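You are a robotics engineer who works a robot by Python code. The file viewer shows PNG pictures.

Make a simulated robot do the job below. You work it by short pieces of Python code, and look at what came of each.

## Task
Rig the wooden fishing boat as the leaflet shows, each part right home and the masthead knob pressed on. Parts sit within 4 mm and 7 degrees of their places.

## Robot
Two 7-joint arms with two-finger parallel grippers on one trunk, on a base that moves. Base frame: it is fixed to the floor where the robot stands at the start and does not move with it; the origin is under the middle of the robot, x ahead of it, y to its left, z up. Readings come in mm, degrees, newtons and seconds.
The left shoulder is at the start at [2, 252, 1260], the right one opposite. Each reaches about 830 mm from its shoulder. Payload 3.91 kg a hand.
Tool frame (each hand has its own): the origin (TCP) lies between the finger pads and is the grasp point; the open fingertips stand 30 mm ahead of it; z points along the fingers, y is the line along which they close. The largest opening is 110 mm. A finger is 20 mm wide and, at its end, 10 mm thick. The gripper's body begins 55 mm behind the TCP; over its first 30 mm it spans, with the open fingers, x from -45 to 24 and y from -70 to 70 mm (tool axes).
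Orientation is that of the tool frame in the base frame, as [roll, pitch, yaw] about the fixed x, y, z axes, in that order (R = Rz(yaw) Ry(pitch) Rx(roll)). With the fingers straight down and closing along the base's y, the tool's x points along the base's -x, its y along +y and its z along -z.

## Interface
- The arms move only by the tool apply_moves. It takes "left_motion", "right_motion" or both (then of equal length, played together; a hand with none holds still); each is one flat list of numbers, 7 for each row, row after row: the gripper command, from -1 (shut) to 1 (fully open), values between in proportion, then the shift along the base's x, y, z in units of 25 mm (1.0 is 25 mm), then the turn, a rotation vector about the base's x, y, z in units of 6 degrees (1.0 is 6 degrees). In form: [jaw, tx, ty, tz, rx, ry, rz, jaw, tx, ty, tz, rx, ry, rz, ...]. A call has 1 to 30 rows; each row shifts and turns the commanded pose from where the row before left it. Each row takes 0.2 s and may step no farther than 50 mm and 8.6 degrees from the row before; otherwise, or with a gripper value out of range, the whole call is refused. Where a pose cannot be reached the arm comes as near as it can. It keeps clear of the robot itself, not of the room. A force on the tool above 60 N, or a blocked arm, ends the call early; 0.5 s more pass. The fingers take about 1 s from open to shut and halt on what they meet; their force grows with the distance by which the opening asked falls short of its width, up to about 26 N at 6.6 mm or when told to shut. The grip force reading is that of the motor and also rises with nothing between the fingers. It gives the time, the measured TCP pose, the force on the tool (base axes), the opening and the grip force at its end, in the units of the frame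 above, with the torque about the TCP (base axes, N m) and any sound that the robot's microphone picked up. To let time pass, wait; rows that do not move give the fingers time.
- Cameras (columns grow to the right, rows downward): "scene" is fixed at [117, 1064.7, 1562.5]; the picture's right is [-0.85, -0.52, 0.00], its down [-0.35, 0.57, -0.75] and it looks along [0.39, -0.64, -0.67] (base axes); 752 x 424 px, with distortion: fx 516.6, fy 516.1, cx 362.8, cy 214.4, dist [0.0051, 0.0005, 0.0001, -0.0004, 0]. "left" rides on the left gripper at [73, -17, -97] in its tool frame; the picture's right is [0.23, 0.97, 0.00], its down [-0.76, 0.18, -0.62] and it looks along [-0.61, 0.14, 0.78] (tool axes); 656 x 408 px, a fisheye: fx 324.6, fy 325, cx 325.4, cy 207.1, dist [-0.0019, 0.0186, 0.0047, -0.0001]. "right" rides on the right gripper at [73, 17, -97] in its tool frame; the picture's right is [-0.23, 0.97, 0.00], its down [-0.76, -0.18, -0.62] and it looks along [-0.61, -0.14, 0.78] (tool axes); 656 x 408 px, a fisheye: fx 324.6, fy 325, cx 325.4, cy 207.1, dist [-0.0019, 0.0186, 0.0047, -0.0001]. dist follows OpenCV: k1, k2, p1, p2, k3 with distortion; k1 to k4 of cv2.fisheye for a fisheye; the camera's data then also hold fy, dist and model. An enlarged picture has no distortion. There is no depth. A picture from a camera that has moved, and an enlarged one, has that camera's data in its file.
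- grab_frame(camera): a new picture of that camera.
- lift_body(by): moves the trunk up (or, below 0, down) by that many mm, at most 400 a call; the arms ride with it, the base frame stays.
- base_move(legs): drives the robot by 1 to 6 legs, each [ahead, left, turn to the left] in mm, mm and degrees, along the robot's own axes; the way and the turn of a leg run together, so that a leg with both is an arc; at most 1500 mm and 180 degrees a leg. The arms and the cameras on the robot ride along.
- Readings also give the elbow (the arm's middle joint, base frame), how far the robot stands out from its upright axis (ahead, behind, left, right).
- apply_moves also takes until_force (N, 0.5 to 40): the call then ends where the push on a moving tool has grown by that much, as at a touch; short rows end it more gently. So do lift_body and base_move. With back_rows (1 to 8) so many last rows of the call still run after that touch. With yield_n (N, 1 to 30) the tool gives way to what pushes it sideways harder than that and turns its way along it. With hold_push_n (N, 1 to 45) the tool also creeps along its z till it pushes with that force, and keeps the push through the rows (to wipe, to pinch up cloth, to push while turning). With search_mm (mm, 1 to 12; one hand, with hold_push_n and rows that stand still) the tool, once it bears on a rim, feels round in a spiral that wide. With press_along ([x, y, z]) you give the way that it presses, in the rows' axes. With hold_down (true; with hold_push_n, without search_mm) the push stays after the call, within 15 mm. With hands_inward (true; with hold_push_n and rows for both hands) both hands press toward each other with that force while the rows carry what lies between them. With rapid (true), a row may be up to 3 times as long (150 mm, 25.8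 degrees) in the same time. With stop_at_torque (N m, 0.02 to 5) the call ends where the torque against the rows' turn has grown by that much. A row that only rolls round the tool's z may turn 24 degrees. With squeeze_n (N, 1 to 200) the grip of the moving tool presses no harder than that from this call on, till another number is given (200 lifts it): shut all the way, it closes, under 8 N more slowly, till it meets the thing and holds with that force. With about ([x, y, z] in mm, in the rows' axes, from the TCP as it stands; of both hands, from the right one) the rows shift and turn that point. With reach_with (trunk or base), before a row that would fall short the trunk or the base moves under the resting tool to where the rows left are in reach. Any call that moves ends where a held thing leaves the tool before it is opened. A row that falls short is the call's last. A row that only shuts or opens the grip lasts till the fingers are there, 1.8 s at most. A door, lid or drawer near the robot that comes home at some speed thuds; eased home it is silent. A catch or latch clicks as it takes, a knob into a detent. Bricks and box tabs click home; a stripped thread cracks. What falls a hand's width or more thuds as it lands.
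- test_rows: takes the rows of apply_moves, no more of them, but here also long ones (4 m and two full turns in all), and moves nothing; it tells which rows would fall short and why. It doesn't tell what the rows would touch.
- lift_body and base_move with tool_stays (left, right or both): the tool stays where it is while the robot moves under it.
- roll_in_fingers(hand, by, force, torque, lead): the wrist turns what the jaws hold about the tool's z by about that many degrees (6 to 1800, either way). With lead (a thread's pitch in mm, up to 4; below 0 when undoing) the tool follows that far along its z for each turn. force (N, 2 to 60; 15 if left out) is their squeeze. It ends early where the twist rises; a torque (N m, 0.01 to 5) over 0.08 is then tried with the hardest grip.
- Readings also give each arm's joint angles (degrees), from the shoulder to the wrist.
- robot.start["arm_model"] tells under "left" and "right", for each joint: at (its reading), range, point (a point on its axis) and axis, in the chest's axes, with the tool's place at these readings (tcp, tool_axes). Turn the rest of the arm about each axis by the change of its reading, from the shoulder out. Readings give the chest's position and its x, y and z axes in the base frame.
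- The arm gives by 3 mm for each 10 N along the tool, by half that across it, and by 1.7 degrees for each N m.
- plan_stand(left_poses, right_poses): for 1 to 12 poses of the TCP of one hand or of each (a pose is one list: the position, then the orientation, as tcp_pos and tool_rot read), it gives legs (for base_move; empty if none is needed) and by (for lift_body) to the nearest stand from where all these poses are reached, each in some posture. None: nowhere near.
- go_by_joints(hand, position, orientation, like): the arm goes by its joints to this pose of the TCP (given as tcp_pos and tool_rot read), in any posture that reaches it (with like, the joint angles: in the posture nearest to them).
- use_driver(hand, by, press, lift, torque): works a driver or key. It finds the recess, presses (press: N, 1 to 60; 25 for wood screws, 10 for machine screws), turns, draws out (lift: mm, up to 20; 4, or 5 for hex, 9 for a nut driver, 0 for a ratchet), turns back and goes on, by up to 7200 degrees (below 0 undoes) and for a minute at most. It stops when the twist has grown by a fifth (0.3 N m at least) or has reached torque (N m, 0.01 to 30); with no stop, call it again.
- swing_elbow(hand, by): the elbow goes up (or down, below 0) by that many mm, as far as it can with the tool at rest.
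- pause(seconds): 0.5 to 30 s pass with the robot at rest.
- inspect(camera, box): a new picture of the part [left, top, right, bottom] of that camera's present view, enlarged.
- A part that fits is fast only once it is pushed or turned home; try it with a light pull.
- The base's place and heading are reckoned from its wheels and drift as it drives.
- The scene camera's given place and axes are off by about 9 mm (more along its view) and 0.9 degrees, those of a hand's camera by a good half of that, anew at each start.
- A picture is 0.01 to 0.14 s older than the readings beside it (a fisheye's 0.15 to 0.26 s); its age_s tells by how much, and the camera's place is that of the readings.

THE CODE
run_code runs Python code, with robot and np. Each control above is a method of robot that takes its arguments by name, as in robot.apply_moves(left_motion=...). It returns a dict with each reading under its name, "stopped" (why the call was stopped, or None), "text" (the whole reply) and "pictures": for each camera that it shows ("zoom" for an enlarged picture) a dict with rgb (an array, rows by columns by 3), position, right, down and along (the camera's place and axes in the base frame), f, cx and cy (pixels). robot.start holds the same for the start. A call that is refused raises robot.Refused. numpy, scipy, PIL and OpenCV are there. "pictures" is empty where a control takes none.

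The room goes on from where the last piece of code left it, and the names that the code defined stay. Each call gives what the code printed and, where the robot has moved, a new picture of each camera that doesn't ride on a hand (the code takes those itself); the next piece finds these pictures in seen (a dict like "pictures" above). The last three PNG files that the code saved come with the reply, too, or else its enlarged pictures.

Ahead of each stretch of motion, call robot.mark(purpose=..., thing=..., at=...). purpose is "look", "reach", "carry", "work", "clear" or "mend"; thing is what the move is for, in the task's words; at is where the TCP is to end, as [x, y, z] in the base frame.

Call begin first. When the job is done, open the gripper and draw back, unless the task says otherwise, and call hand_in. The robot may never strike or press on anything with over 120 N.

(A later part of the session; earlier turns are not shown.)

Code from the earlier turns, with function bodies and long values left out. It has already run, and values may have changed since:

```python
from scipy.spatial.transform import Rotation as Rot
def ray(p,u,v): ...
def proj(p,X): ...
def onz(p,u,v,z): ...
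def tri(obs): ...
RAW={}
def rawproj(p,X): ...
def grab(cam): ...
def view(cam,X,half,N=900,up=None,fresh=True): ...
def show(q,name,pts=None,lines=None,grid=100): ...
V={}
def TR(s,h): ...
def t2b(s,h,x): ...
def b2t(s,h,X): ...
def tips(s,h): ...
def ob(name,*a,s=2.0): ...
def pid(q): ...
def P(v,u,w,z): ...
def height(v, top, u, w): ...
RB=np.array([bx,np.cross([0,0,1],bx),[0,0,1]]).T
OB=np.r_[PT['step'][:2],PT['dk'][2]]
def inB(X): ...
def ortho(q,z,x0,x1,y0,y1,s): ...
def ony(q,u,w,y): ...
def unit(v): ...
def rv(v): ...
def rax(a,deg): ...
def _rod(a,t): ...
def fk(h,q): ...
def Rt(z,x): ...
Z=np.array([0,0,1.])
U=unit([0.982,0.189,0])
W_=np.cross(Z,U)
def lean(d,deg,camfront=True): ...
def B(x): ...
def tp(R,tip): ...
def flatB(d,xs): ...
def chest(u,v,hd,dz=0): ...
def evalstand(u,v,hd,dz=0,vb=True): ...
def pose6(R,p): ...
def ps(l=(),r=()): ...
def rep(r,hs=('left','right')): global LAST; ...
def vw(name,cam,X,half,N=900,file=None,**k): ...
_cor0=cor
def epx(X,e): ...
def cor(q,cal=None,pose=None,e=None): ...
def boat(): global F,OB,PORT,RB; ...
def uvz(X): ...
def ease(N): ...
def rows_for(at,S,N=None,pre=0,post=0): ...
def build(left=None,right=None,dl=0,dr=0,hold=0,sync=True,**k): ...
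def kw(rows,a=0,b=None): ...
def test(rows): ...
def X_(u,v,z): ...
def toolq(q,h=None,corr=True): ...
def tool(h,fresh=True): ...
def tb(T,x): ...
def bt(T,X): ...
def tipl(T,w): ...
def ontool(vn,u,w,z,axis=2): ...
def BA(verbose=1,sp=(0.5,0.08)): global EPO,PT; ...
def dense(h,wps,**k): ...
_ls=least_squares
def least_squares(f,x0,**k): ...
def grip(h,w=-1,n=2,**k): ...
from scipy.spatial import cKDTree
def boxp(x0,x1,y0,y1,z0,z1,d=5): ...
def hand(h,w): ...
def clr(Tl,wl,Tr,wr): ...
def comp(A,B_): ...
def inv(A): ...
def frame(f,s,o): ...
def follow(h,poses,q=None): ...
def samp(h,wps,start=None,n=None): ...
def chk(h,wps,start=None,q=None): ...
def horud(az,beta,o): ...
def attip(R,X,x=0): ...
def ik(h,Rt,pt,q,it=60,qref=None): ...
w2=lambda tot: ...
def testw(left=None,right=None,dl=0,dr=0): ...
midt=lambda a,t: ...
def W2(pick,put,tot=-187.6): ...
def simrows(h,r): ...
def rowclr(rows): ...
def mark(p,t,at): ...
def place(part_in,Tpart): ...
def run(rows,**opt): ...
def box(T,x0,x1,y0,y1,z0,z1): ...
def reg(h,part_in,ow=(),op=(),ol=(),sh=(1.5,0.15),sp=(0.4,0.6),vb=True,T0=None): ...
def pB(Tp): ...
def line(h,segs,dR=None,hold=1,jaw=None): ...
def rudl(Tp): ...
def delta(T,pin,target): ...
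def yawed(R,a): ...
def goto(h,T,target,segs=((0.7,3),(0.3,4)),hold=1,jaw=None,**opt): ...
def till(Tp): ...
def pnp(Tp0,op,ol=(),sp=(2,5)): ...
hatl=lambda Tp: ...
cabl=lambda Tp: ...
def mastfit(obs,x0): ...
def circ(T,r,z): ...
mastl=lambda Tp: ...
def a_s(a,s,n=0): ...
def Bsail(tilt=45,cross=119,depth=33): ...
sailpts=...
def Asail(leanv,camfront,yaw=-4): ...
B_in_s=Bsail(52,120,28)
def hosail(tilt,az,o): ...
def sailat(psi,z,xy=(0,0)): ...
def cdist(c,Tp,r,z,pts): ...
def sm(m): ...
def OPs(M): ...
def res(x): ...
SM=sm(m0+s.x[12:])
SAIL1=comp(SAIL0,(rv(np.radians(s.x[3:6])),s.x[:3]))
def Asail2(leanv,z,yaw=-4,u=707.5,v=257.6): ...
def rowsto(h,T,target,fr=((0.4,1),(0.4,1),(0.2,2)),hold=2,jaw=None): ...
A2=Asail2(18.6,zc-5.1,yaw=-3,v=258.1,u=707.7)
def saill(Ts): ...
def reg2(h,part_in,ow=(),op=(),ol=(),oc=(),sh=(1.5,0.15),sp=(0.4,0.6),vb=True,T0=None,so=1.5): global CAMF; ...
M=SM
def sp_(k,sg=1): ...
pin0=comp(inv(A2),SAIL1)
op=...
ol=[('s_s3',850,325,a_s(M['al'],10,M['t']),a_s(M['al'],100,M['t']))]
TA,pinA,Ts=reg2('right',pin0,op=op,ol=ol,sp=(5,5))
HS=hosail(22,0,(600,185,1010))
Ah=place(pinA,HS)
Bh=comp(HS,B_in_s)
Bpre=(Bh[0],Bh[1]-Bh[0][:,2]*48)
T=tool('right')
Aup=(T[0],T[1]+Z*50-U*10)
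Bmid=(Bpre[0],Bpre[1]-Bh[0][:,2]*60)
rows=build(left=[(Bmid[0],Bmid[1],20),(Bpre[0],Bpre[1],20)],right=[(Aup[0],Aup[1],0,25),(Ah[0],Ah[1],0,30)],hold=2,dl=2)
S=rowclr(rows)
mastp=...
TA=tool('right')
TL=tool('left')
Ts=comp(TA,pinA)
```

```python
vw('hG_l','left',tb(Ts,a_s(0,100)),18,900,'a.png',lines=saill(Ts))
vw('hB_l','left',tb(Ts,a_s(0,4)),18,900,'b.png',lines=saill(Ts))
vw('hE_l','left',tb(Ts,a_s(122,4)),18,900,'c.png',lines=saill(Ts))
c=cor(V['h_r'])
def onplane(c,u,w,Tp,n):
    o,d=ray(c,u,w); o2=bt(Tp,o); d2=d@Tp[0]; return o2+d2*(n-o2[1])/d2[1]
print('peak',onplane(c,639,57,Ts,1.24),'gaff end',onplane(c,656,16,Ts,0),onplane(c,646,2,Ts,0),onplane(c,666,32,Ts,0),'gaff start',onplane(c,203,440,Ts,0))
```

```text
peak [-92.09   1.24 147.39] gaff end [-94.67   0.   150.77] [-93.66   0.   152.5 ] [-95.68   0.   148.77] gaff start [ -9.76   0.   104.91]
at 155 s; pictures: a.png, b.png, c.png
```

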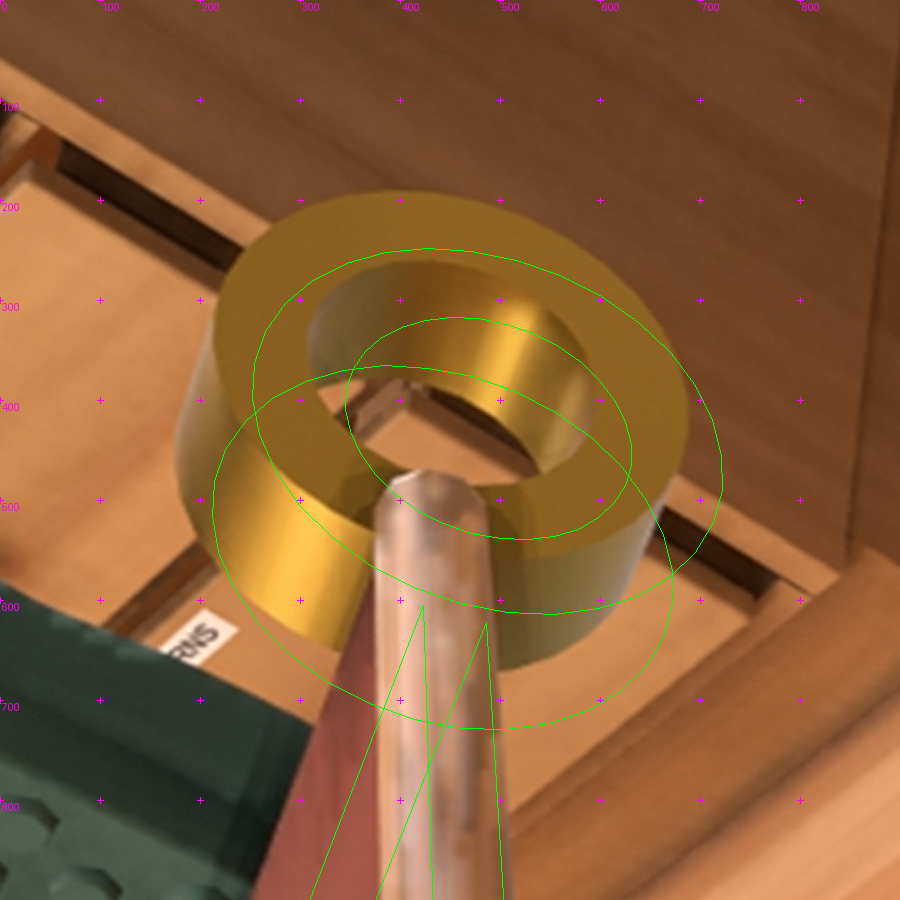

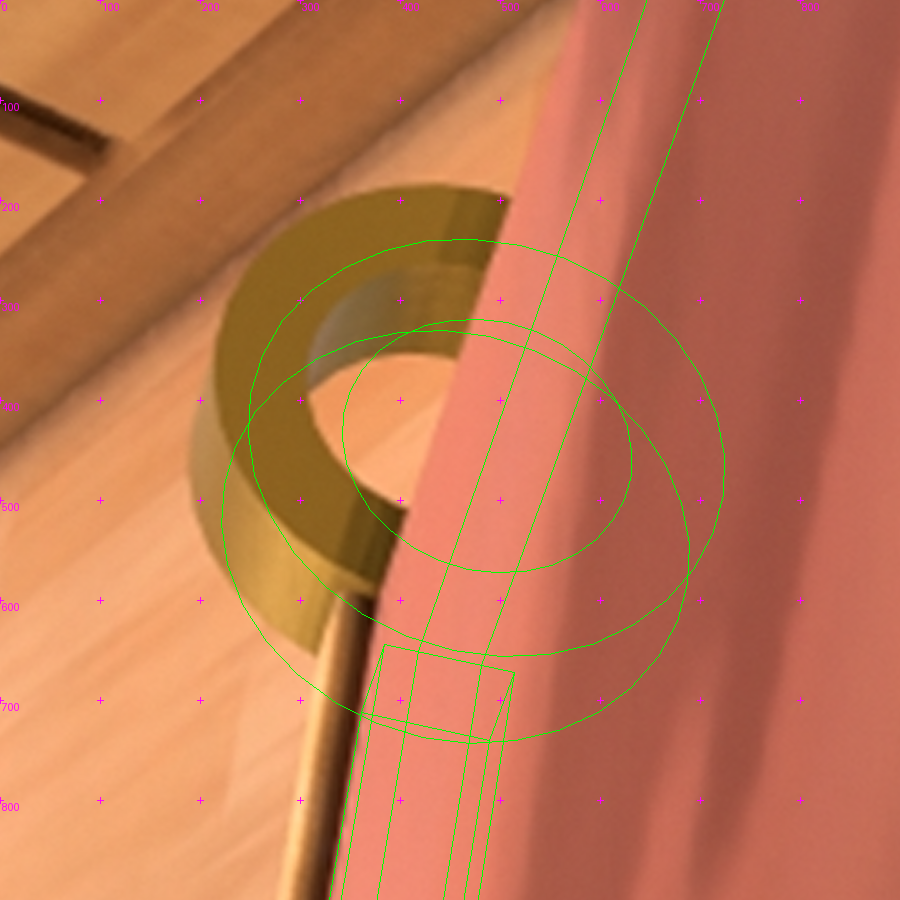

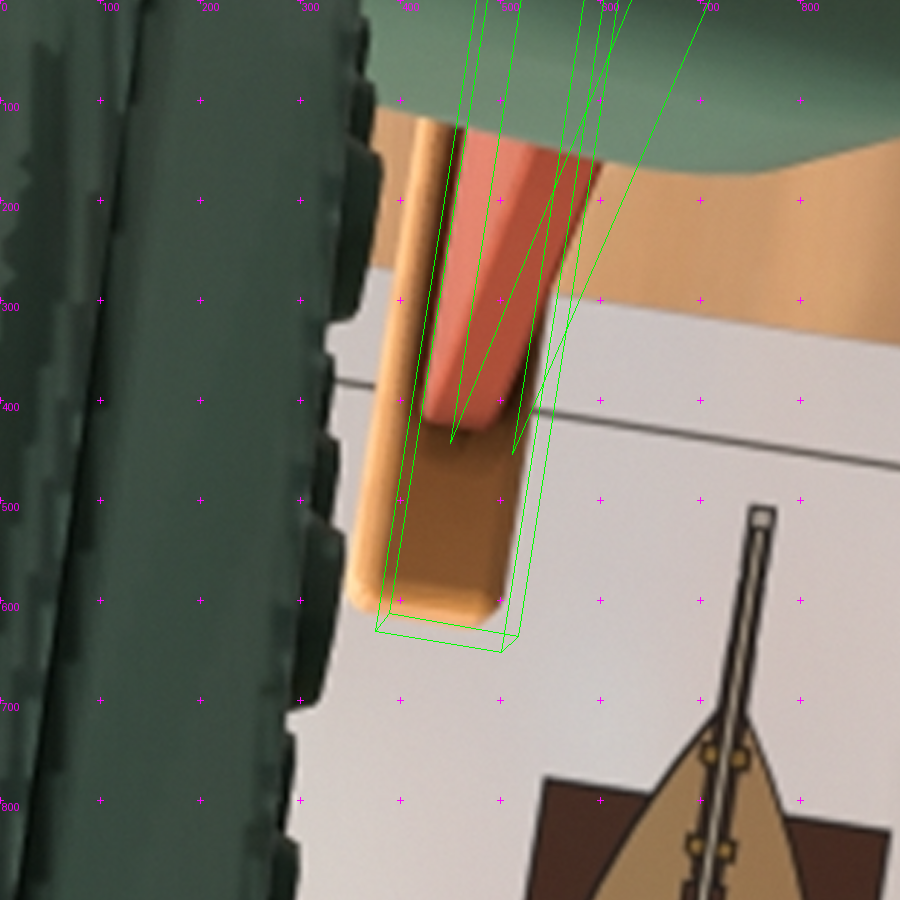

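```python
M=SM; Gt=M['d']+M['h']
oc=[('hG_l',M['ro'],Gt,[(213,320),(250,238),(395,190),(560,240),(660,335),(688,420),(660,495),(330,510),(250,420)]),
('hG_l',M['ri'],Gt,[(307,340),(340,283),(420,260),(530,295),(593,400),(560,465)]),
('hG_l',M['ro'],M['d'],[(175,450),(220,570),(330,648),(520,668),(600,620)]),
('hB_l',M['ro'],M['h'],[(214,370),(250,262),(330,205),(430,183),(240,470),(310,555)]),
('hB_l',M['ri'],M['h'],[(306,380),(340,300),(440,263),(335,460),(400,508)]),
('hB_l',M['ro'],0,[(188,460),(230,580),(310,652)]),('hB_l',M['ri'],0,[(330,372),(400,352),(450,357)])]
op=[('hE_l',421,417,sp_('clew')),('hE_l',490,430,sp_('clew',-1)),('h_l',578,484,a_s(94.7,150.8)),
    ('h_r',805,610,sp_('clew')),('h_r',160,457,sp_('Gt')),('h_r',361,690,sp_('Bt')),('h_r',656,16,a_s(94.7,150.8))]
TLr,pinL,Ts2=reg2('left',comp(inv(TL),Ts),op=op,oc=oc,sp=(3,0.7),so=3)
Bh2=comp(Ts2,B_in_s)
d=Bh2[1]-TLr[1]; print('move in tool',d@TLr[0],'rot',np.degrees(Rot.from_matrix(Bh2[0]@TLr[0].T).as_rotvec())@TLr[0])
```

```text
hand corr [ 0.19  0.03 -0.57  0.02 -0.02  0.14] in-hand corr [ 0.65  1.89  2.43 -0.17 -0.32  0.27] other [-0.77 -0.14  2.44] 
res px [4, -1, -3, -3, -1, 7, -1, 2, 0, 1, -2, -3, 1, 0, -1, 3, 1, -4, -4, 1, 0, 1, -10, -1, -1, 0, -1, -2, 3, -2, 1, 0, 1, -2, -2, 0, -2, 0, -1, 5, 1, 0, 0, 3, 3, -2, -4, -3, 5, 3, 3]
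move in tool [-0.25  4.92 48.27] rot [ 0.27  0.34 -0.32]
at 155 s; pictures: none, as the robot has not moved
```

```python
mark('reach','mainsail',Bh2[1])
zt=TLr[0][:,2]; lat=d-zt*(d@zt); ax=zt*(d@zt)
w=np.degrees(Rot.from_matrix(Bh2[0]@TLr[0].T).as_rotvec())
rows=line('left',[(lat*0.9+ax*0.25,2),(lat*0.1+ax*0.6,2),(ax*0.15,1)],dR=w,hold=2,jaw=16)
test(rows)
r=run(rows)
TL=tool('left'); 
vw('h_l2','left',tb(Ts2,a_s(58,80)),85,1000,'a.png',lines=saill(Ts2)+tipl(TL,16))
vw('h_r2','right',tb(Ts2,a_s(58,70)),95,1000,'b.png',lines=saill(Ts2)+tipl(TL,16))
print('sail in left tool: crossing',bt(TL,tb(Ts2,a_s(90,115))))
```

```text
7 rows: every row is in reach
t 156.1 stopped None
  left [ 495.7  322.8 1029.6] [-103.5  -17.5 -129.1] F [-0.1 -1.   0.5] w 15.7 g 0.0 q [ 37.  48. -62. 129.  11. -24. 147.]
   ["left joints allow a turn about the tool's z of: [360.0, -100.0]", 'stops so far: 1']
sail in left tool: crossing [ 0.13 -0.17 10.03]
at 156 s; pictures: scene, a.png, b.png
```

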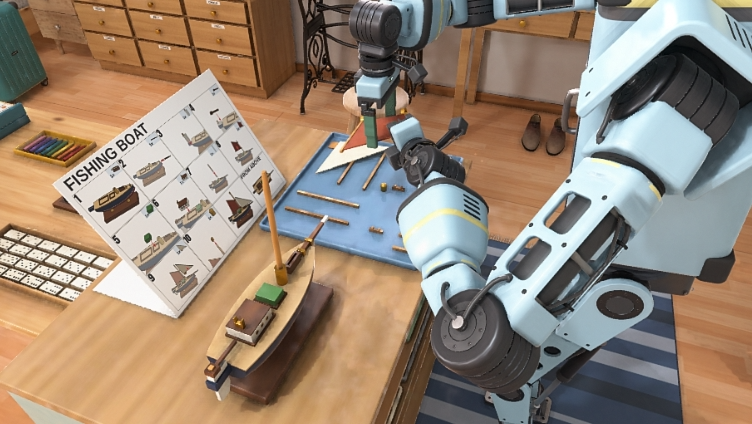

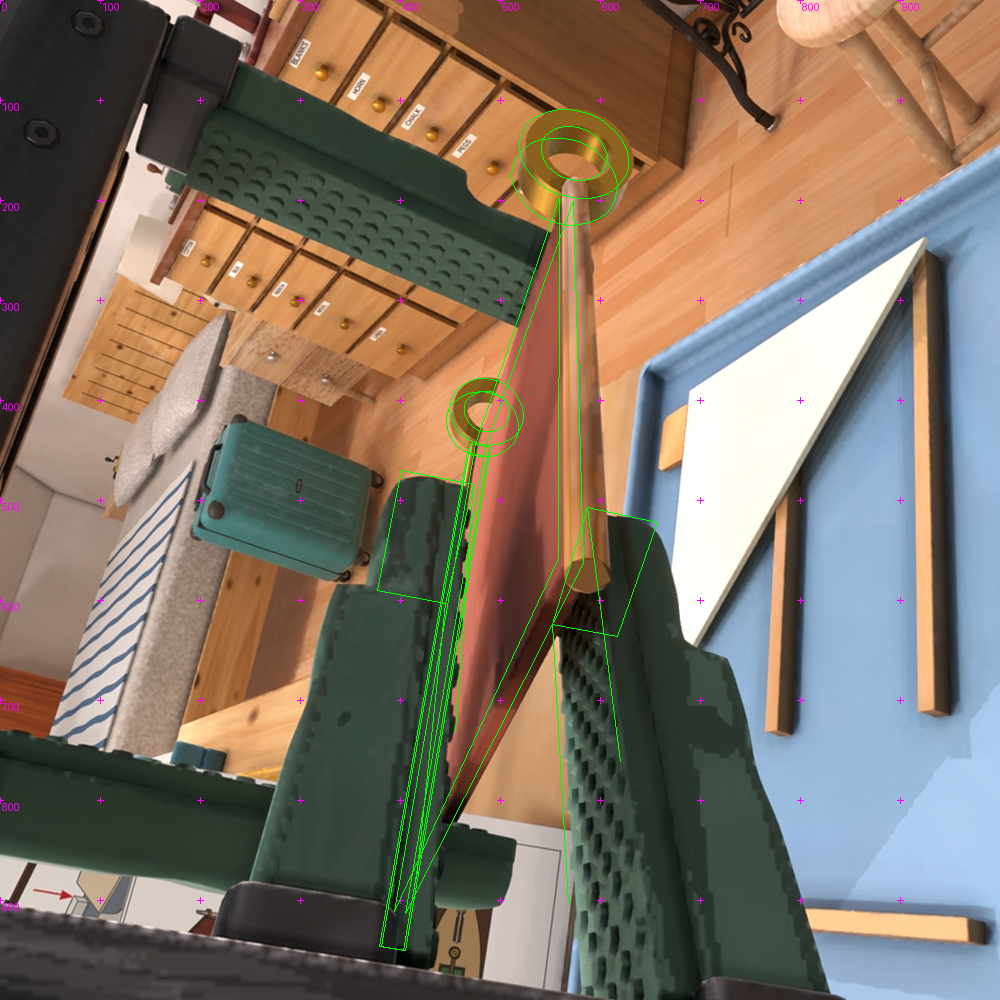

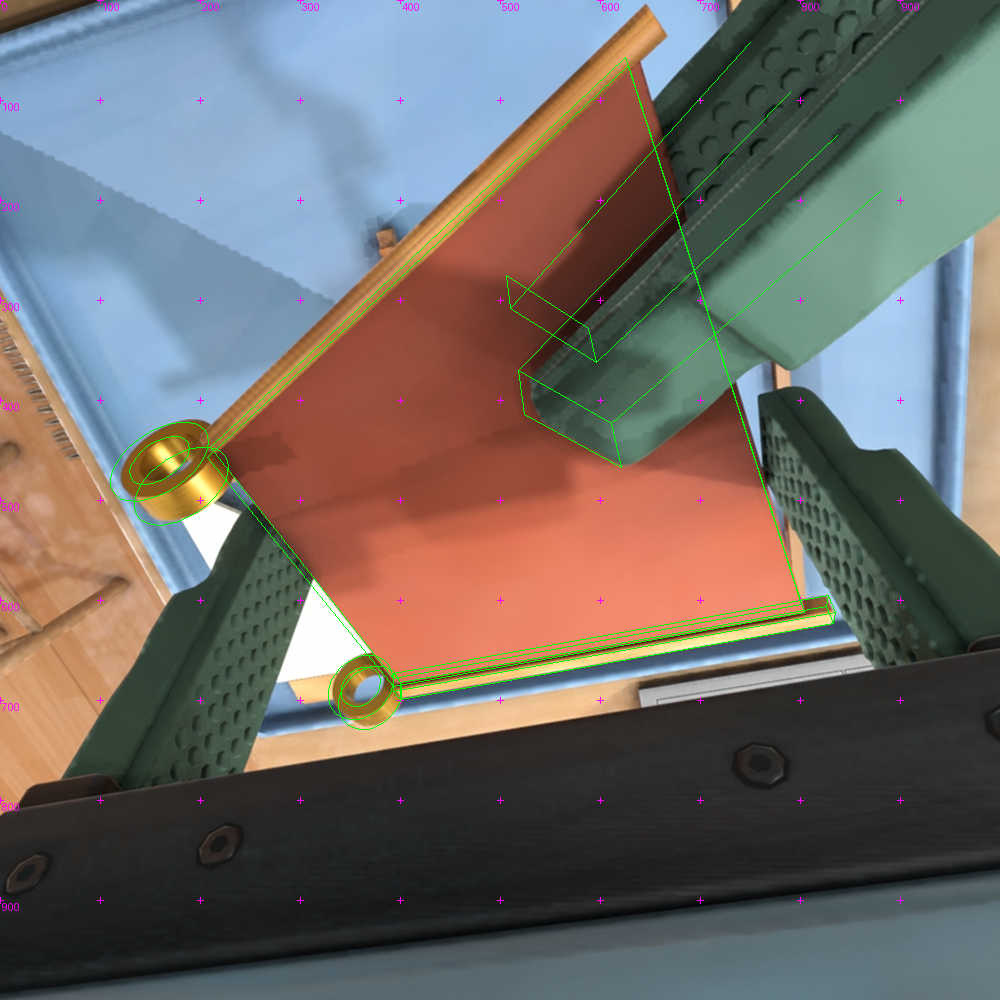

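```python
r=grip('left',-1,2)
print(r['right_ft_force'],r['right_gripper_width'])
if r['left_gripper_width']>0.3 and r['left_gripper_width']<4:
    mark('clear','mainsail',tool('right')[1]+Z*35)
    r=grip('right',110,2)
    print(r['left_ft_force'],r['left_gripper_width'])
TL=tool('left'); pinB=inv(B_in_s); Ts=comp(TL,pinB)
vw('h_l3','left',tb(Ts,a_s(58,80)),85,1000,'a.png',lines=saill(Ts))
vw('h_r3','right',tb(Ts,a_s(58,70)),95,1000,'b.png',lines=saill(Ts))
```

```text
t 156.9 stopped None
  left [ 495.7  322.7 1029.4] [-103.5  -17.5 -129.1] F [ 0.2  1.3 -0.9] w 2.3 g 26.0 q [ 37.  48. -62. 129.  11. -24. 147.]
   ["left joints allow a turn about the tool's z of: [360.0, -100.0]", 'stops so far: 1']
[0.3, -0.6, -1.2] 98.8
t 157.7 stopped None
  right [ 550.4  293.9 1033.9] [-179.4   -3.6 -169.5] F [-0.6  0.5  0.1] w 110.0 g 0.1 q [  81.    7.  -76.   83.   76. -102.   73.]
   ["right joints allow a turn about the tool's z of: [100.0, -240.0]", 'stops so far: 1']
[-0.2, 0.0, 0.4] 2.3
at 158 s; pictures: scene, a.png, b.png
```

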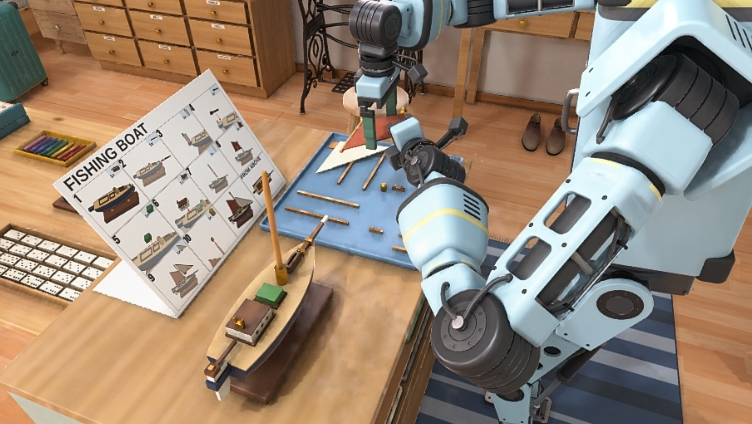

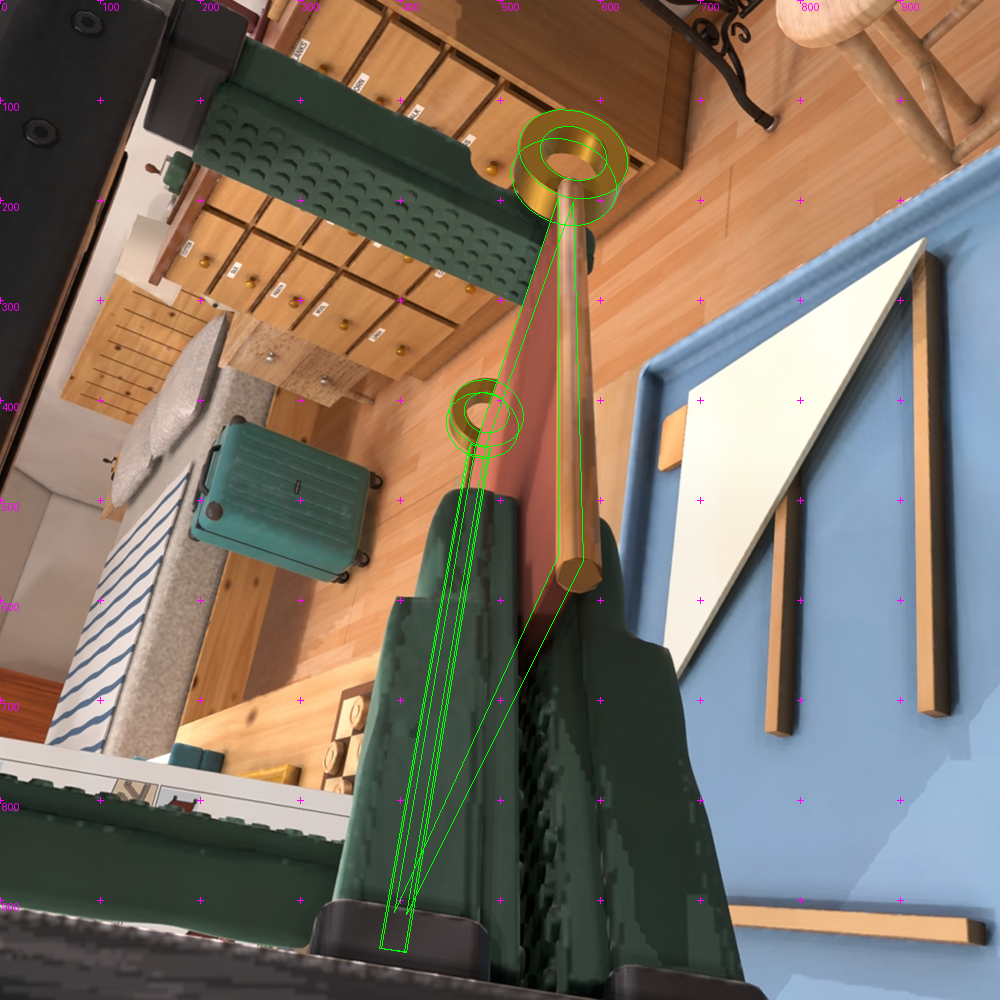

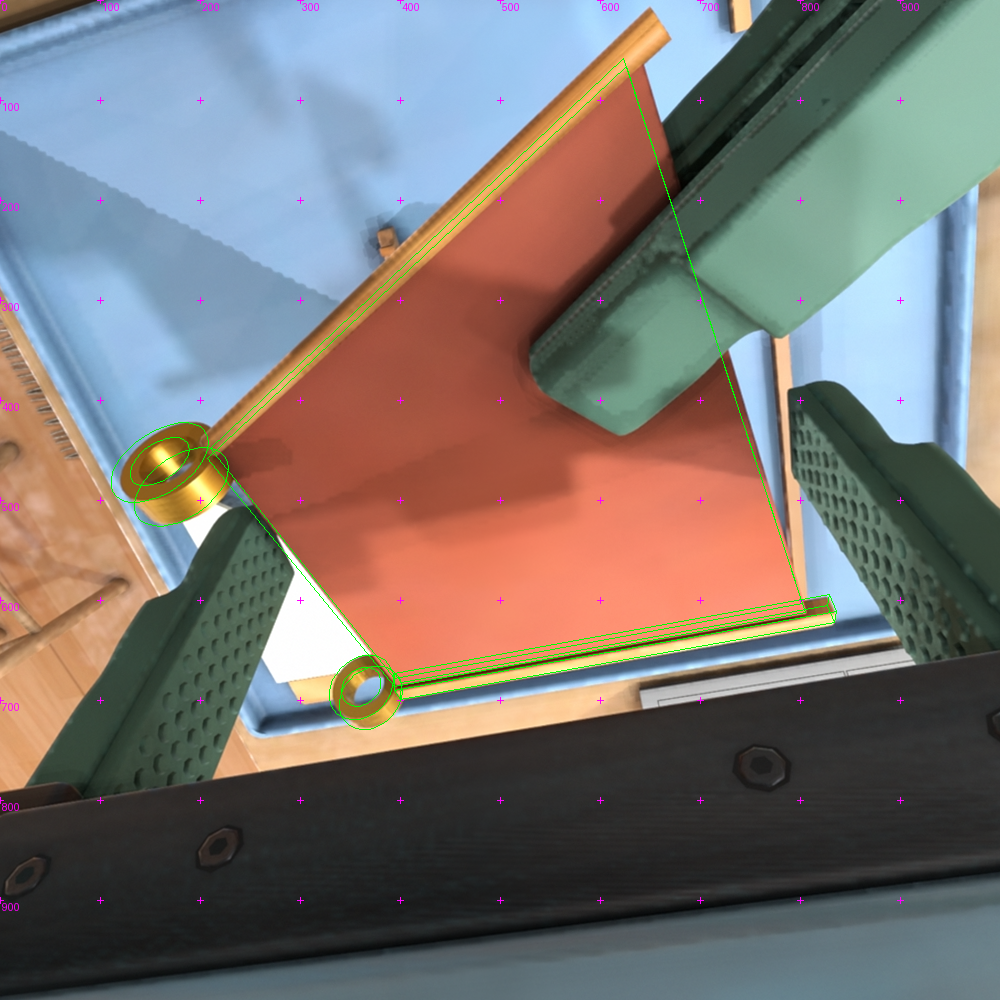

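```python
vw('iG_l','left',tb(Ts,a_s(0,100)),16,900,'a.png',lines=saill(Ts))
vw('iB_l','left',tb(Ts,a_s(0,4)),16,900,'b.png',lines=saill(Ts))
vw('iP_l','left',tb(Ts,a_s(94.7,150.8)),12,900,'c.png',lines=saill(Ts),pts={'g':tb(Ts,a_s(94.7,150.8))})
```

```text
Traceback (most recent call last):
  File "code119", line 3, in <module>
    vw('iP_l','left',tb(Ts,a_s(94.7,150.8)),12,900,'c.png',lines=saill(Ts),pts={'g':tb(Ts,a_s(94.7,150.8))})
    ~~^^^^^^^^^^^^^^^^^^^^^^^^^^^^^^^^^^^^^^^^^^^^^^^^^^^^^^^^^^^^^^^^^^^^^^^^^^^^^^^^^^^^^^^^^^^^^^^^^^^^^^
  File "code21", line 4, in vw
    if file: show(cor(q),file,**k)
             ~~~~^^^^^^^^^^^^^^^^^
  File "code8", line 49, in show
    for u,v in proj(q,np.array(pts)).reshape(-1,2): d.ellipse([u-2,v-2,u+2,v+2],outline=(255,0,0))
               ~~~~^^^^^^^^^^^^^^^^^
  File "code7", line 11, in proj
    c=(np.asarray(X,float)-p['position'])@Rcam(p)
       ~~~~~~~~~~^^^^^^^^^
TypeError: float() argument must be a string or a real number, not 'dict'
at 158 s; pictures: a.png, b.png
```

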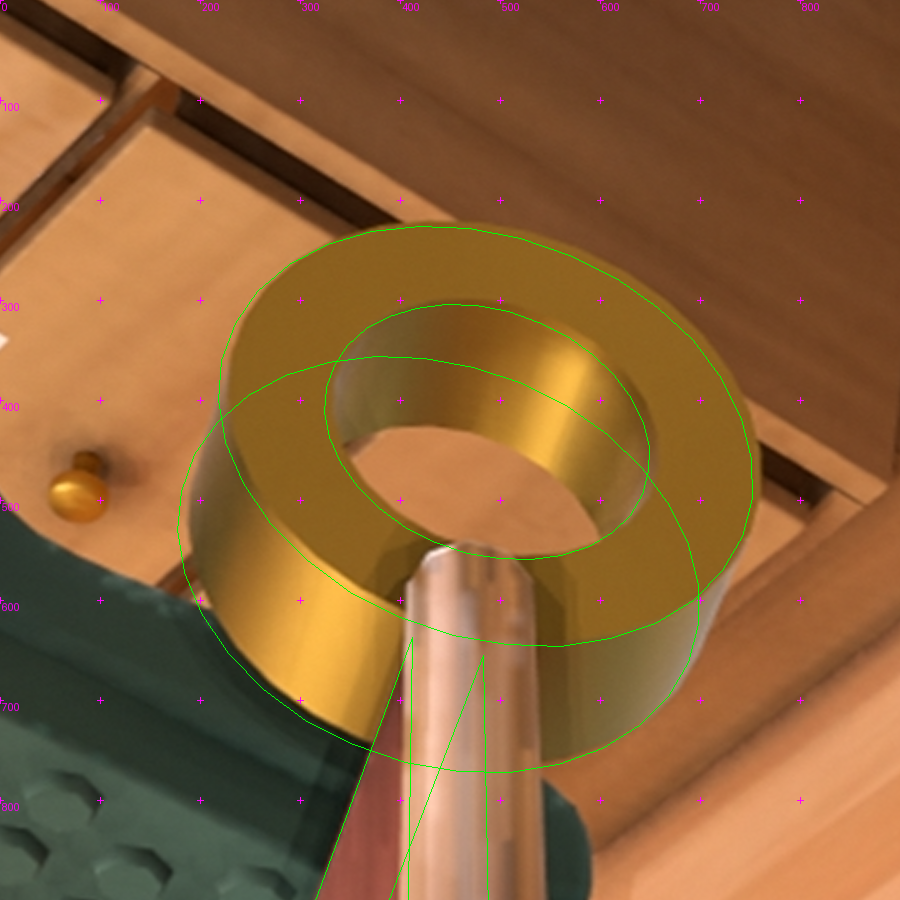

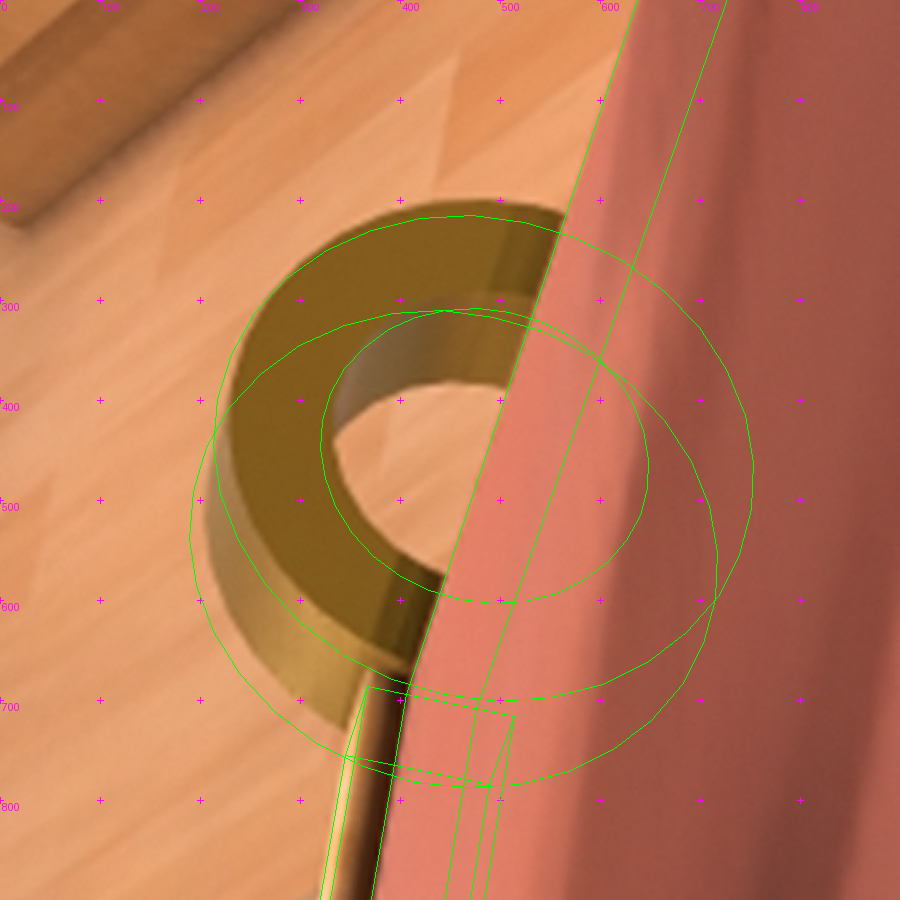

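```python
oc=[('iG_l',M['ro'],Gt,[(228,395),(270,285),(430,221),(600,268),(720,375),(762,470),(725,570),(330,578),(260,500)]),
('iG_l',M['ri'],Gt,[(333,400),(370,328),(460,299),(590,345),(657,445),(630,520),(540,555),(380,505)]),
('iG_l',M['ro'],M['d'],[(190,520),(230,640),(370,742),(560,760),(650,720)]),('iG_l',M['ri'],M['d'],[(360,437),(420,425),(500,442),(570,492)]),
('iB_l',M['ro'],M['h'],[(228,410),(270,280),(370,215),(480,198),(260,545),(330,625),(400,662)]),
('iB_l',M['ri'],M['h'],[(333,420),(370,330),(480,291),(360,510),(440,573)]),
('iB_l',M['ro'],0,[(205,510),(250,645),(345,732)]),('iB_l',M['ri'],0,[(360,415),(450,381),(500,387)])]
op=[('h_l3',579,573,a_s(94.7,150.8)),('h_r3',806,611,sp_('clew')),('h_r3',168,455,sp_('Gt')),('h_r3',365,685,sp_('Bt')),('h_r3',660,22,a_s(94.7,150.8))]
TLr,pinB,Ts2=reg2('left',inv(B_in_s),op=op,oc=oc,sp=(2,1),so=3,sh=(1.5,0.2))
print('rings in tool',tb(pinB,[0,0,0]),tb(pinB,[0,0,100]),'leech pt',tb(pinB,a_s(90,115)))
# masthead estimate from the scene ray, assuming the measured height
c=cor(V['mt_s']); MT=P('mt_s',482,349,OB[2]+226.4); print('masthead in boat',inB(MT))
Ttop=place(pinB,sailat(0,226.9+7,inB(MT)[:2]*0.6))
TR=tool('right'); TL=tool('left')
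Rw=(lean(U,5,False),X_(690,25,960))
w1=(TL[0],TL[1]+Z*25+W_*25-U*5)
w2=(Ttop[0],X_(590,560,Ttop[1][2]+14))
rows=build(left=[(w1[0],w1[1],0),(w2[0],w2[1],0),(Ttop[0],Ttop[1],0)],right=[(TR[0],TR[1]+Z*40,110),(TR[0],TR[1]+Z*40+U*20-W_*60,90),(Rw[0],Rw[1],42)],dl=3,hold=2)
rows['left'][:,0]=-1
test(rows); S=rowclr(rows)
print('right-sail',[round(cKDTree(tb(a[:2],hand('right',a[2]))).query(tb(comp(b[:2],pinB),sailpts))[0].min()) for a,b in zip(S['right'],S['left'])])
print('sail-mast',[round(cKDTree(tb(comp(b[:2],pinB),sailpts)).query(mastp)[0].min()) for b in S['left']])
print('left-mast',[round(cKDTree(tb(s[:2],hand('left',s[2]))).query(mastp)[0].min()) for s in S['left']])
print('sail lowest',[round(tb(comp(b[:2],pinB),sailpts)[:,2].min()) for b in S['left']])
```

```text
hand corr [-0.04  0.27 -0.28  0.08 -0.07  0.01] in-hand corr [ 1.21 -0.3  -0.66  0.   -0.19 -0.05] other [ 0.17 -1.08  1.15] 
res px [-1, 8, -1, 0, 0, 3, -1, -2, 1, -1, -1, 0, 2, -5, -7, 3, 0, 8, 4, 0, 1, 2, -1, 2, 1, 0, 5, -3, 1, -1, 0, 3, 2, 4, 5, 3, -2, 7, 2, 0, 2, 6, 4, -1, 3, -1, 0, 2, -4, -4, -1, -3, 2, 2]
rings in tool [-34.72   0.3  153.53] [43.88  0.31 91.71] leech pt [ 0.03  0.23 11.7 ]
masthead in boat [ -1.37  -1.09 226.4 ]
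21 rows: every row is in reach
hand clearance [24, 22, 27, 55, 91, 135, 185, 233, 271, 303, 331, 360, 391, 422, 453, 484, 514, 537, 544, 544, 544]
right-sail [4, 18, 27, 15, 9, 52, 89, 136, 172, 203, 233, 264, 296, 329, 361, 392, 420, 442, 449, 449, 449]
sail-mast [294, 294, 294, 286, 260, 231, 201, 172, 142, 113, 85, 58, 39, 39, 42, 38, 25, 8, 11, 11, 11]
left-mast [201, 201, 201, 197, 177, 148, 121, 100, 87, 77, 80, 88, 105, 107, 110, 114, 120, 128, 132, 132, 132]
sail lowest [976, 976, 976, 984, 1000, 1013, 1025, 1037, 1050, 1065, 1081, 1099, 1118, 1137, 1152, 1159, 1157, 1154, 1152, 1152, 1152]
at 158 s; pictures: scene
```

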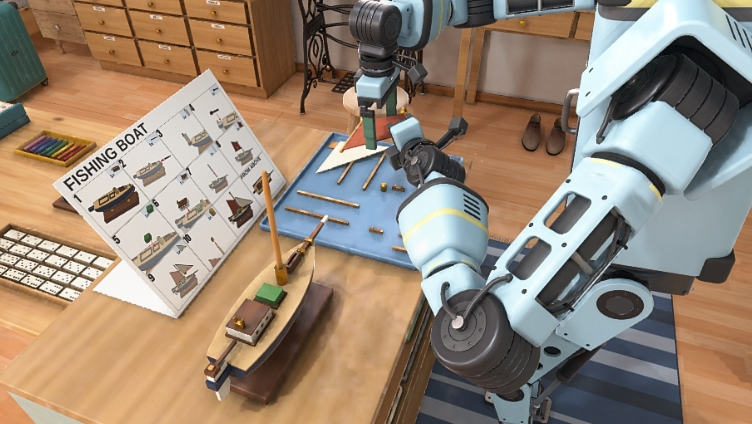

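```python
w2=(Ttop[0],X_(592,570,Ttop[1][2]+20)); w3=(Ttop[0],Ttop[1]+Z*16)
rows=build(left=[(w1[0],w1[1],0),(w2[0],w2[1],0),(w3[0],w3[1],0),(Ttop[0],Ttop[1],0,12)],right=[(TR[0],TR[1]+Z*46,110),(TR[0],TR[1]+Z*46+U*20-W_*70,90),(Rw[0],Rw[1],42)],dl=4,hold=2)
rows['left'][:,0]=-1
test(rows); S=rowclr(rows)
print('right-sail',[round(cKDTree(tb(a[:2],hand('right',a[2]))).query(tb(comp(b[:2],pinB),sailpts))[0].min()) for a,b in zip(S['right'],S['left'])])
print('sail-mast',[round(cKDTree(tb(comp(b[:2],pinB),sailpts)).query(mastp)[0].min()) for b in S['left']])
print('sail lowest',[round(tb(comp(b[:2],pinB),sailpts)[:,2].min()) for b in S['left']])
print([np.round(uvz(s[1])).tolist() for s in S['left']])
```

```text
24 rows: every row is in reach
hand clearance [24, 21, 25, 40, 70, 100, 140, 185, 229, 265, 296, 324, 352, 381, 411, 441, 471, 501, 524, 542, 545, 544, 544, 544]
right-sail [4, 15, 32, 32, 16, 16, 56, 89, 132, 166, 196, 225, 254, 285, 317, 349, 379, 408, 430, 448, 450, 449, 449, 449]
sail-mast [294, 294, 294, 294, 286, 261, 233, 205, 176, 148, 120, 92, 65, 42, 33, 39, 43, 40, 28, 18, 13, 11, 11, 11]
sail lowest [976, 976, 976, 976, 984, 1000, 1013, 1024, 1036, 1048, 1062, 1077, 1093, 1111, 1130, 1148, 1162, 1169, 1167, 1163, 1155, 1152, 1152, 1152]
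[[548.0, 224.0, 1029.0], [548.0, 224.0, 1029.0], [548.0, 224.0, 1029.0], [548.0, 224.0, 1029.0], [546.0, 232.0, 1037.0], [546.0, 257.0, 1059.0], [548.0, 285.0, 1081.0], [552.0, 313.0, 1102.0], [557.0, 341.0, 1124.0], [561.0, 370.0, 1145.0], [566.0, 398.0, 1166.0], [570.0, 427.0, 1188.0], [574.0, 455.0, 1209.0], [579.0, 484.0, 1230.0], [583.0, 512.0, 1251.0], [589.0, 541.0, 1271.0], [599.0, 570.0, 1284.0], [613.0, 599.0, 1291.0], [628.0, 622.0, 1289.0], [641.0, 642.0, 1285.0], [644.0, 645.0, 1277.0], [644.0, 645.0, 1275.0], [644.0, 645.0, 1275.0], [644.0, 645.0, 1275.0]]
at 158 s; pictures: scene
```

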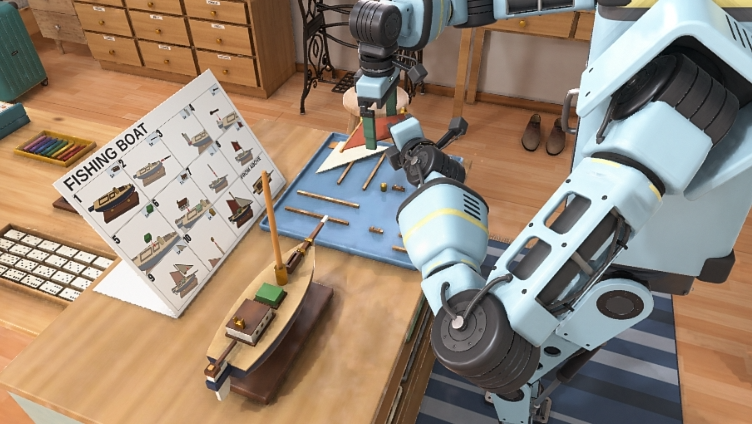

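```python
mark('carry','mainsail',Ttop[1])
r=run(rows)
TL=tool('left'); Ts=comp(TL,pinB); pB(Ts)
mtl=circ((RB,MT),3.3,-0.8)+[[B([0,0,34]),MT]]
vw('t_l','left',tb(Ts,a_s(0,-3)),22,900,'a.png',lines=saill(Ts)+mtl)
vw('t_s','scene',tb(Ts,a_s(0,-3)),28,900,'b.png',lines=saill(Ts)+mtl)
vw('t_l2','left',tb(Ts,a_s(10,0)),130,1000,'c.png',lines=saill(Ts)+mtl)
```

```text
t 163.4 stopped None
  left [ 510.1  754.6 1274.1] [-180.   -51.8  -81.1] F [-0.8  0.6  0.6] w 2.3 g 25.8 q [ 106.   57.  -76.   42.  133. -115.   94.]
  right [671.6 153.4 959.5] [ 179.7    5.  -168.8] F [-0.8 -0.6  0.3] w 41.5 g 0.0 q [ 79.  26. -82.  80.  71. -84.  53.]
   ["left joints allow a turn about the tool's z of: [260.0, -80.0]", "right joints allow a turn about the tool's z of: [160.0, -220.0]", 'stops so far: 1']
part in boat: pos [ -0.33  -0.4  233.52] rot [ 0.11 -0.02 -0.14]
at 163 s; pictures: scene, a.png, b.png, c.png
```

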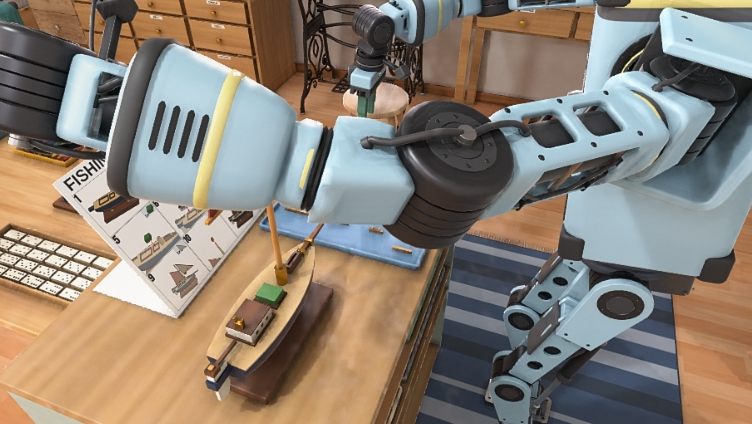

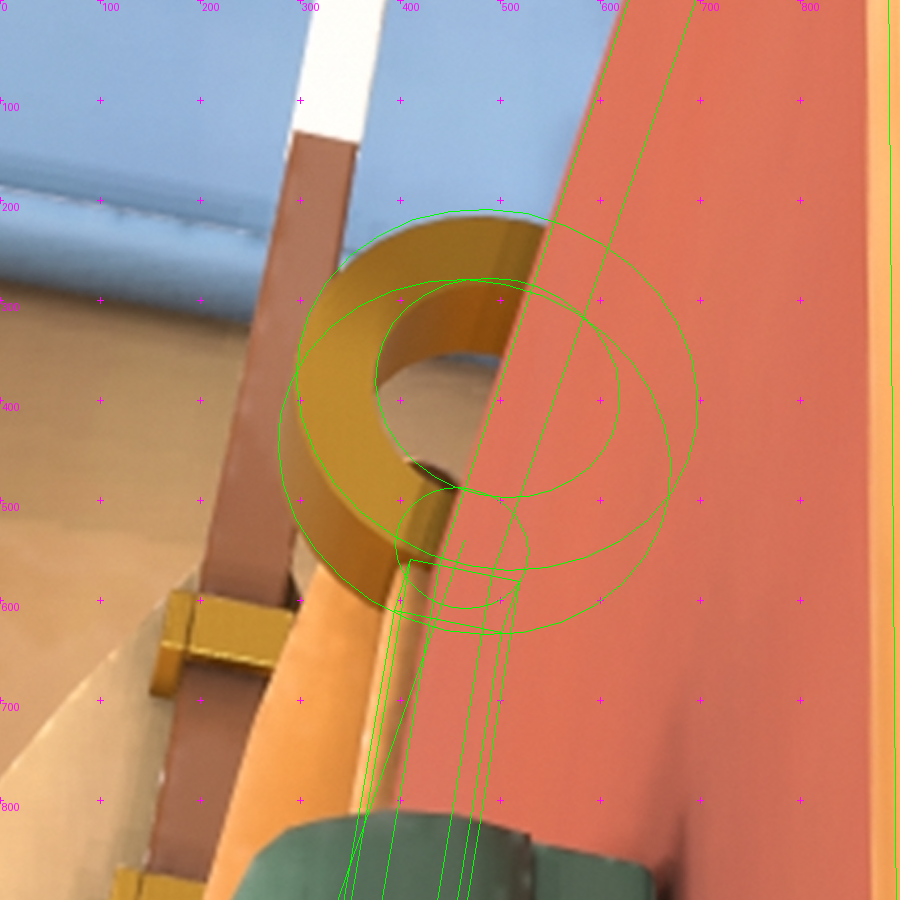

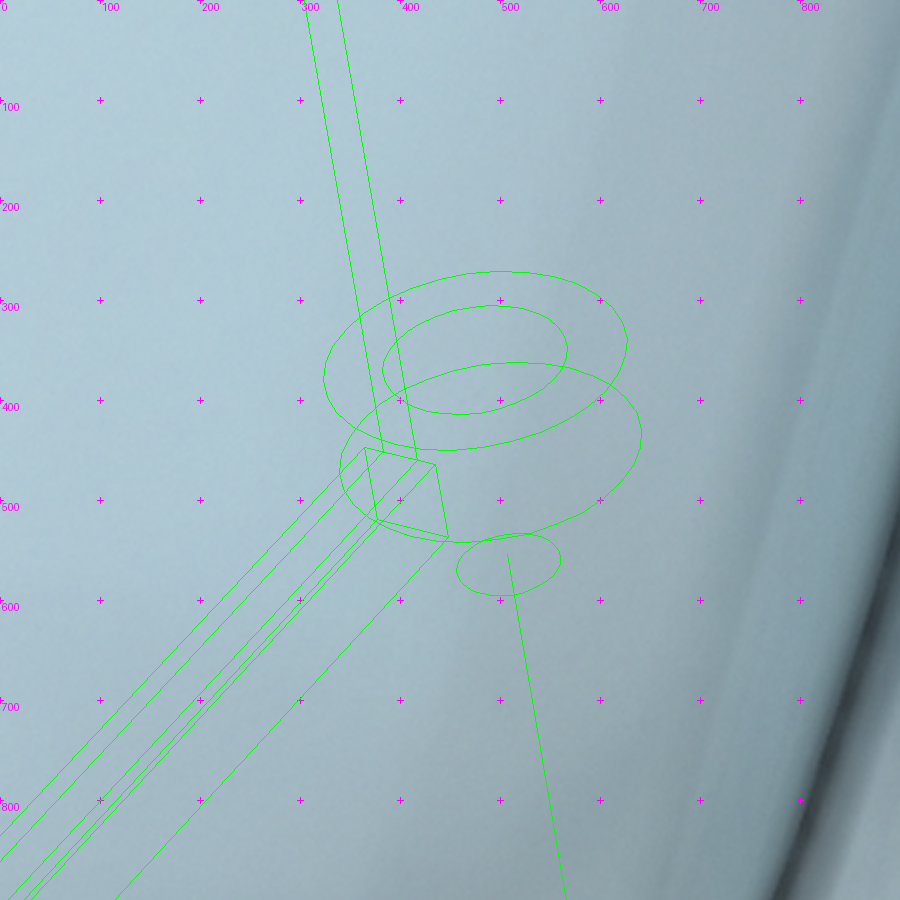

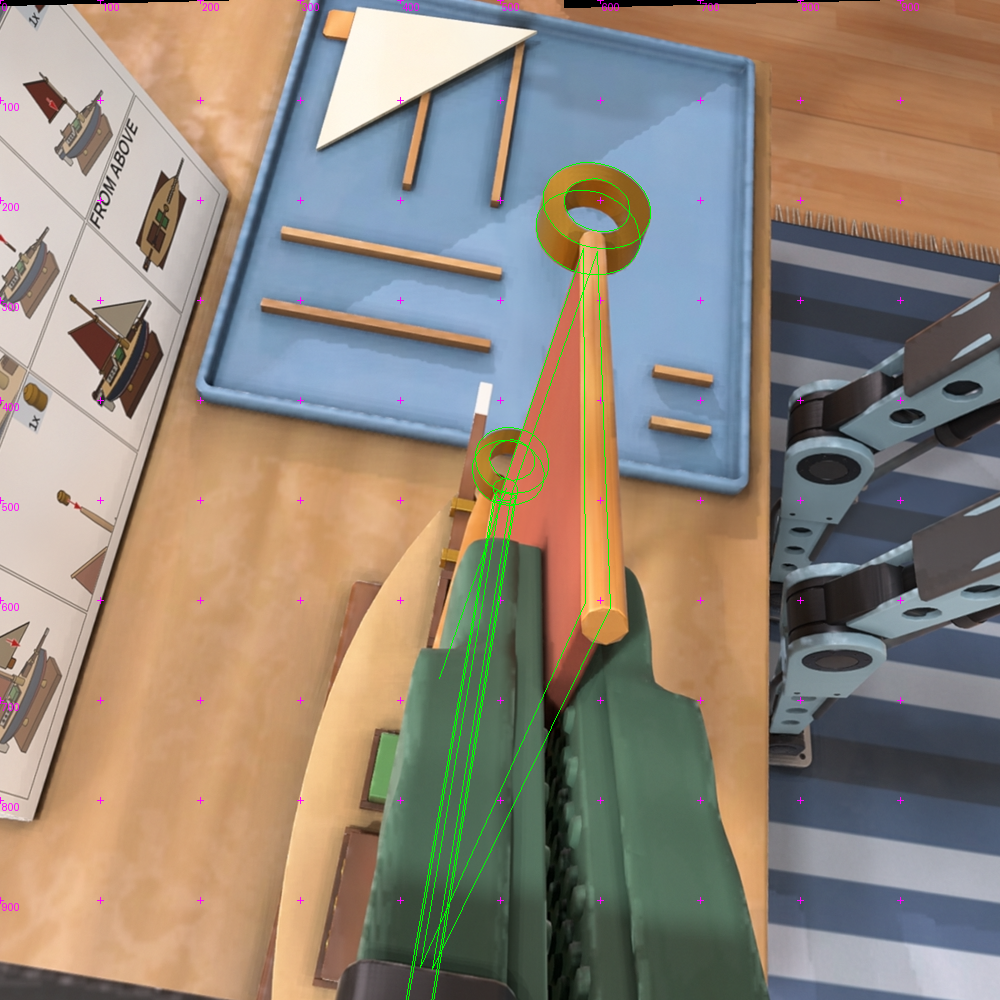

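```python
print({k:np.round(inB(v),1).tolist() for k,v in PT.items() if np.linalg.norm(inB(v))<220 and inB(v)[2]>-30})
def cyl(a,b,r,cam):
    d=unit(b-a); o=np.array(cam['position']); n=unit(np.cross(d,a-o)); return [[a+n*r,b+n*r],[a-n*r,b-n*r]]
near=[v for k,v in PT.items() if np.linalg.norm(inB(v))<220 and inB(v)[2]>-5]
cl=cor(V['t_l'])
ml2=cyl(B([0,0,34]),MT-Z*30,4.75,cl)+mtl+circ((RB,OB),9.6,34.2)
vw('t_l3','left',B([70,0,10]),60,1000,'a.png',lines=ml2,pts=near)
vw('t_l4','left',B([-45,8,10]),75,1000,'b.png',lines=ml2,pts=near)
vw('t_l5','left',MT+U*2,9,900,'c.png',lines=ml2)
```

```text
{'step': [-0.0, 0.0, 34.2], 'js1': [55.6, 5.7, 18.1], 'js2': [55.6, -5.6, 18.2], 'sl1': [51.8, 2.0, 18.1], 'sl2': [51.8, -1.9, 18.1], 'sl3': [22.2, -1.7, 18.1], 'sl4': [22.2, 2.0, 18.1], 'ha1': [97.7, 6.9, 11.8], 'ha2': [97.9, -6.8, 11.8], 'ha3': [92.2, -6.9, 11.8], 'ha4': [91.9, 6.8, 11.8], 'hb1': [69.8, 6.9, 11.7], 'hb2': [70.0, -6.8, 11.8], 'hb3': [64.2, -6.8, 11.8], 'hb4': [64.0, 6.8, 11.7], 'sf1': [-20.7, 21.3, 4.9], 'sf2': [-20.8, -21.3, 4.9], 'tr1': [-164.5, 8.2, 0.1], 'tr2': [-164.4, -8.0, 0.2], 'tr3': [-201.5, -8.1, 0.1], 'tr4': [-201.6, 8.4, 0.1], 'dk': [-164.4, -33.9, 0.0], 'dk2': [-164.5, 33.8, 0.0], 'sf3': [-55.8, -21.5, 4.9], 'sf4': [-55.4, 21.3, 4.9], 'lf1': [-64.7, 25.4, 4.9], 'lf2': [-64.7, -25.4, 4.9], 'lf3': [-127.1, -25.5, 4.9], 'lf4': [-127.3, 25.3, 4.9], 'rs1': [-168.9, 3.4, 0.1], 'rs2': [-168.7, -3.7, 0.2], 'rs3': [-196.8, -3.4, 0.1], 'rs4': [-196.8, 3.6, 0.2], 'js3': [18.2, -5.4, 18.1], 'js4': [18.3, 5.6, 18.1], 'pg1': [-194.0, -3.1, 25.8], 'pg2': [-194.0, 3.4, 25.8], 'pg3': [-187.9, 3.6, 25.8], 'pg4': [-187.8, -3.0, 25.8], 'rd1': [-197.5, -5.3, 11.9], 'rd2': [-197.6, 6.2, 11.9], 'rd3': [-167.2, 6.4, 11.9], 'rd4': [-167.2, -5.3, 11.9]}
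at 163 s; pictures: a.png, b.png, c.png
```

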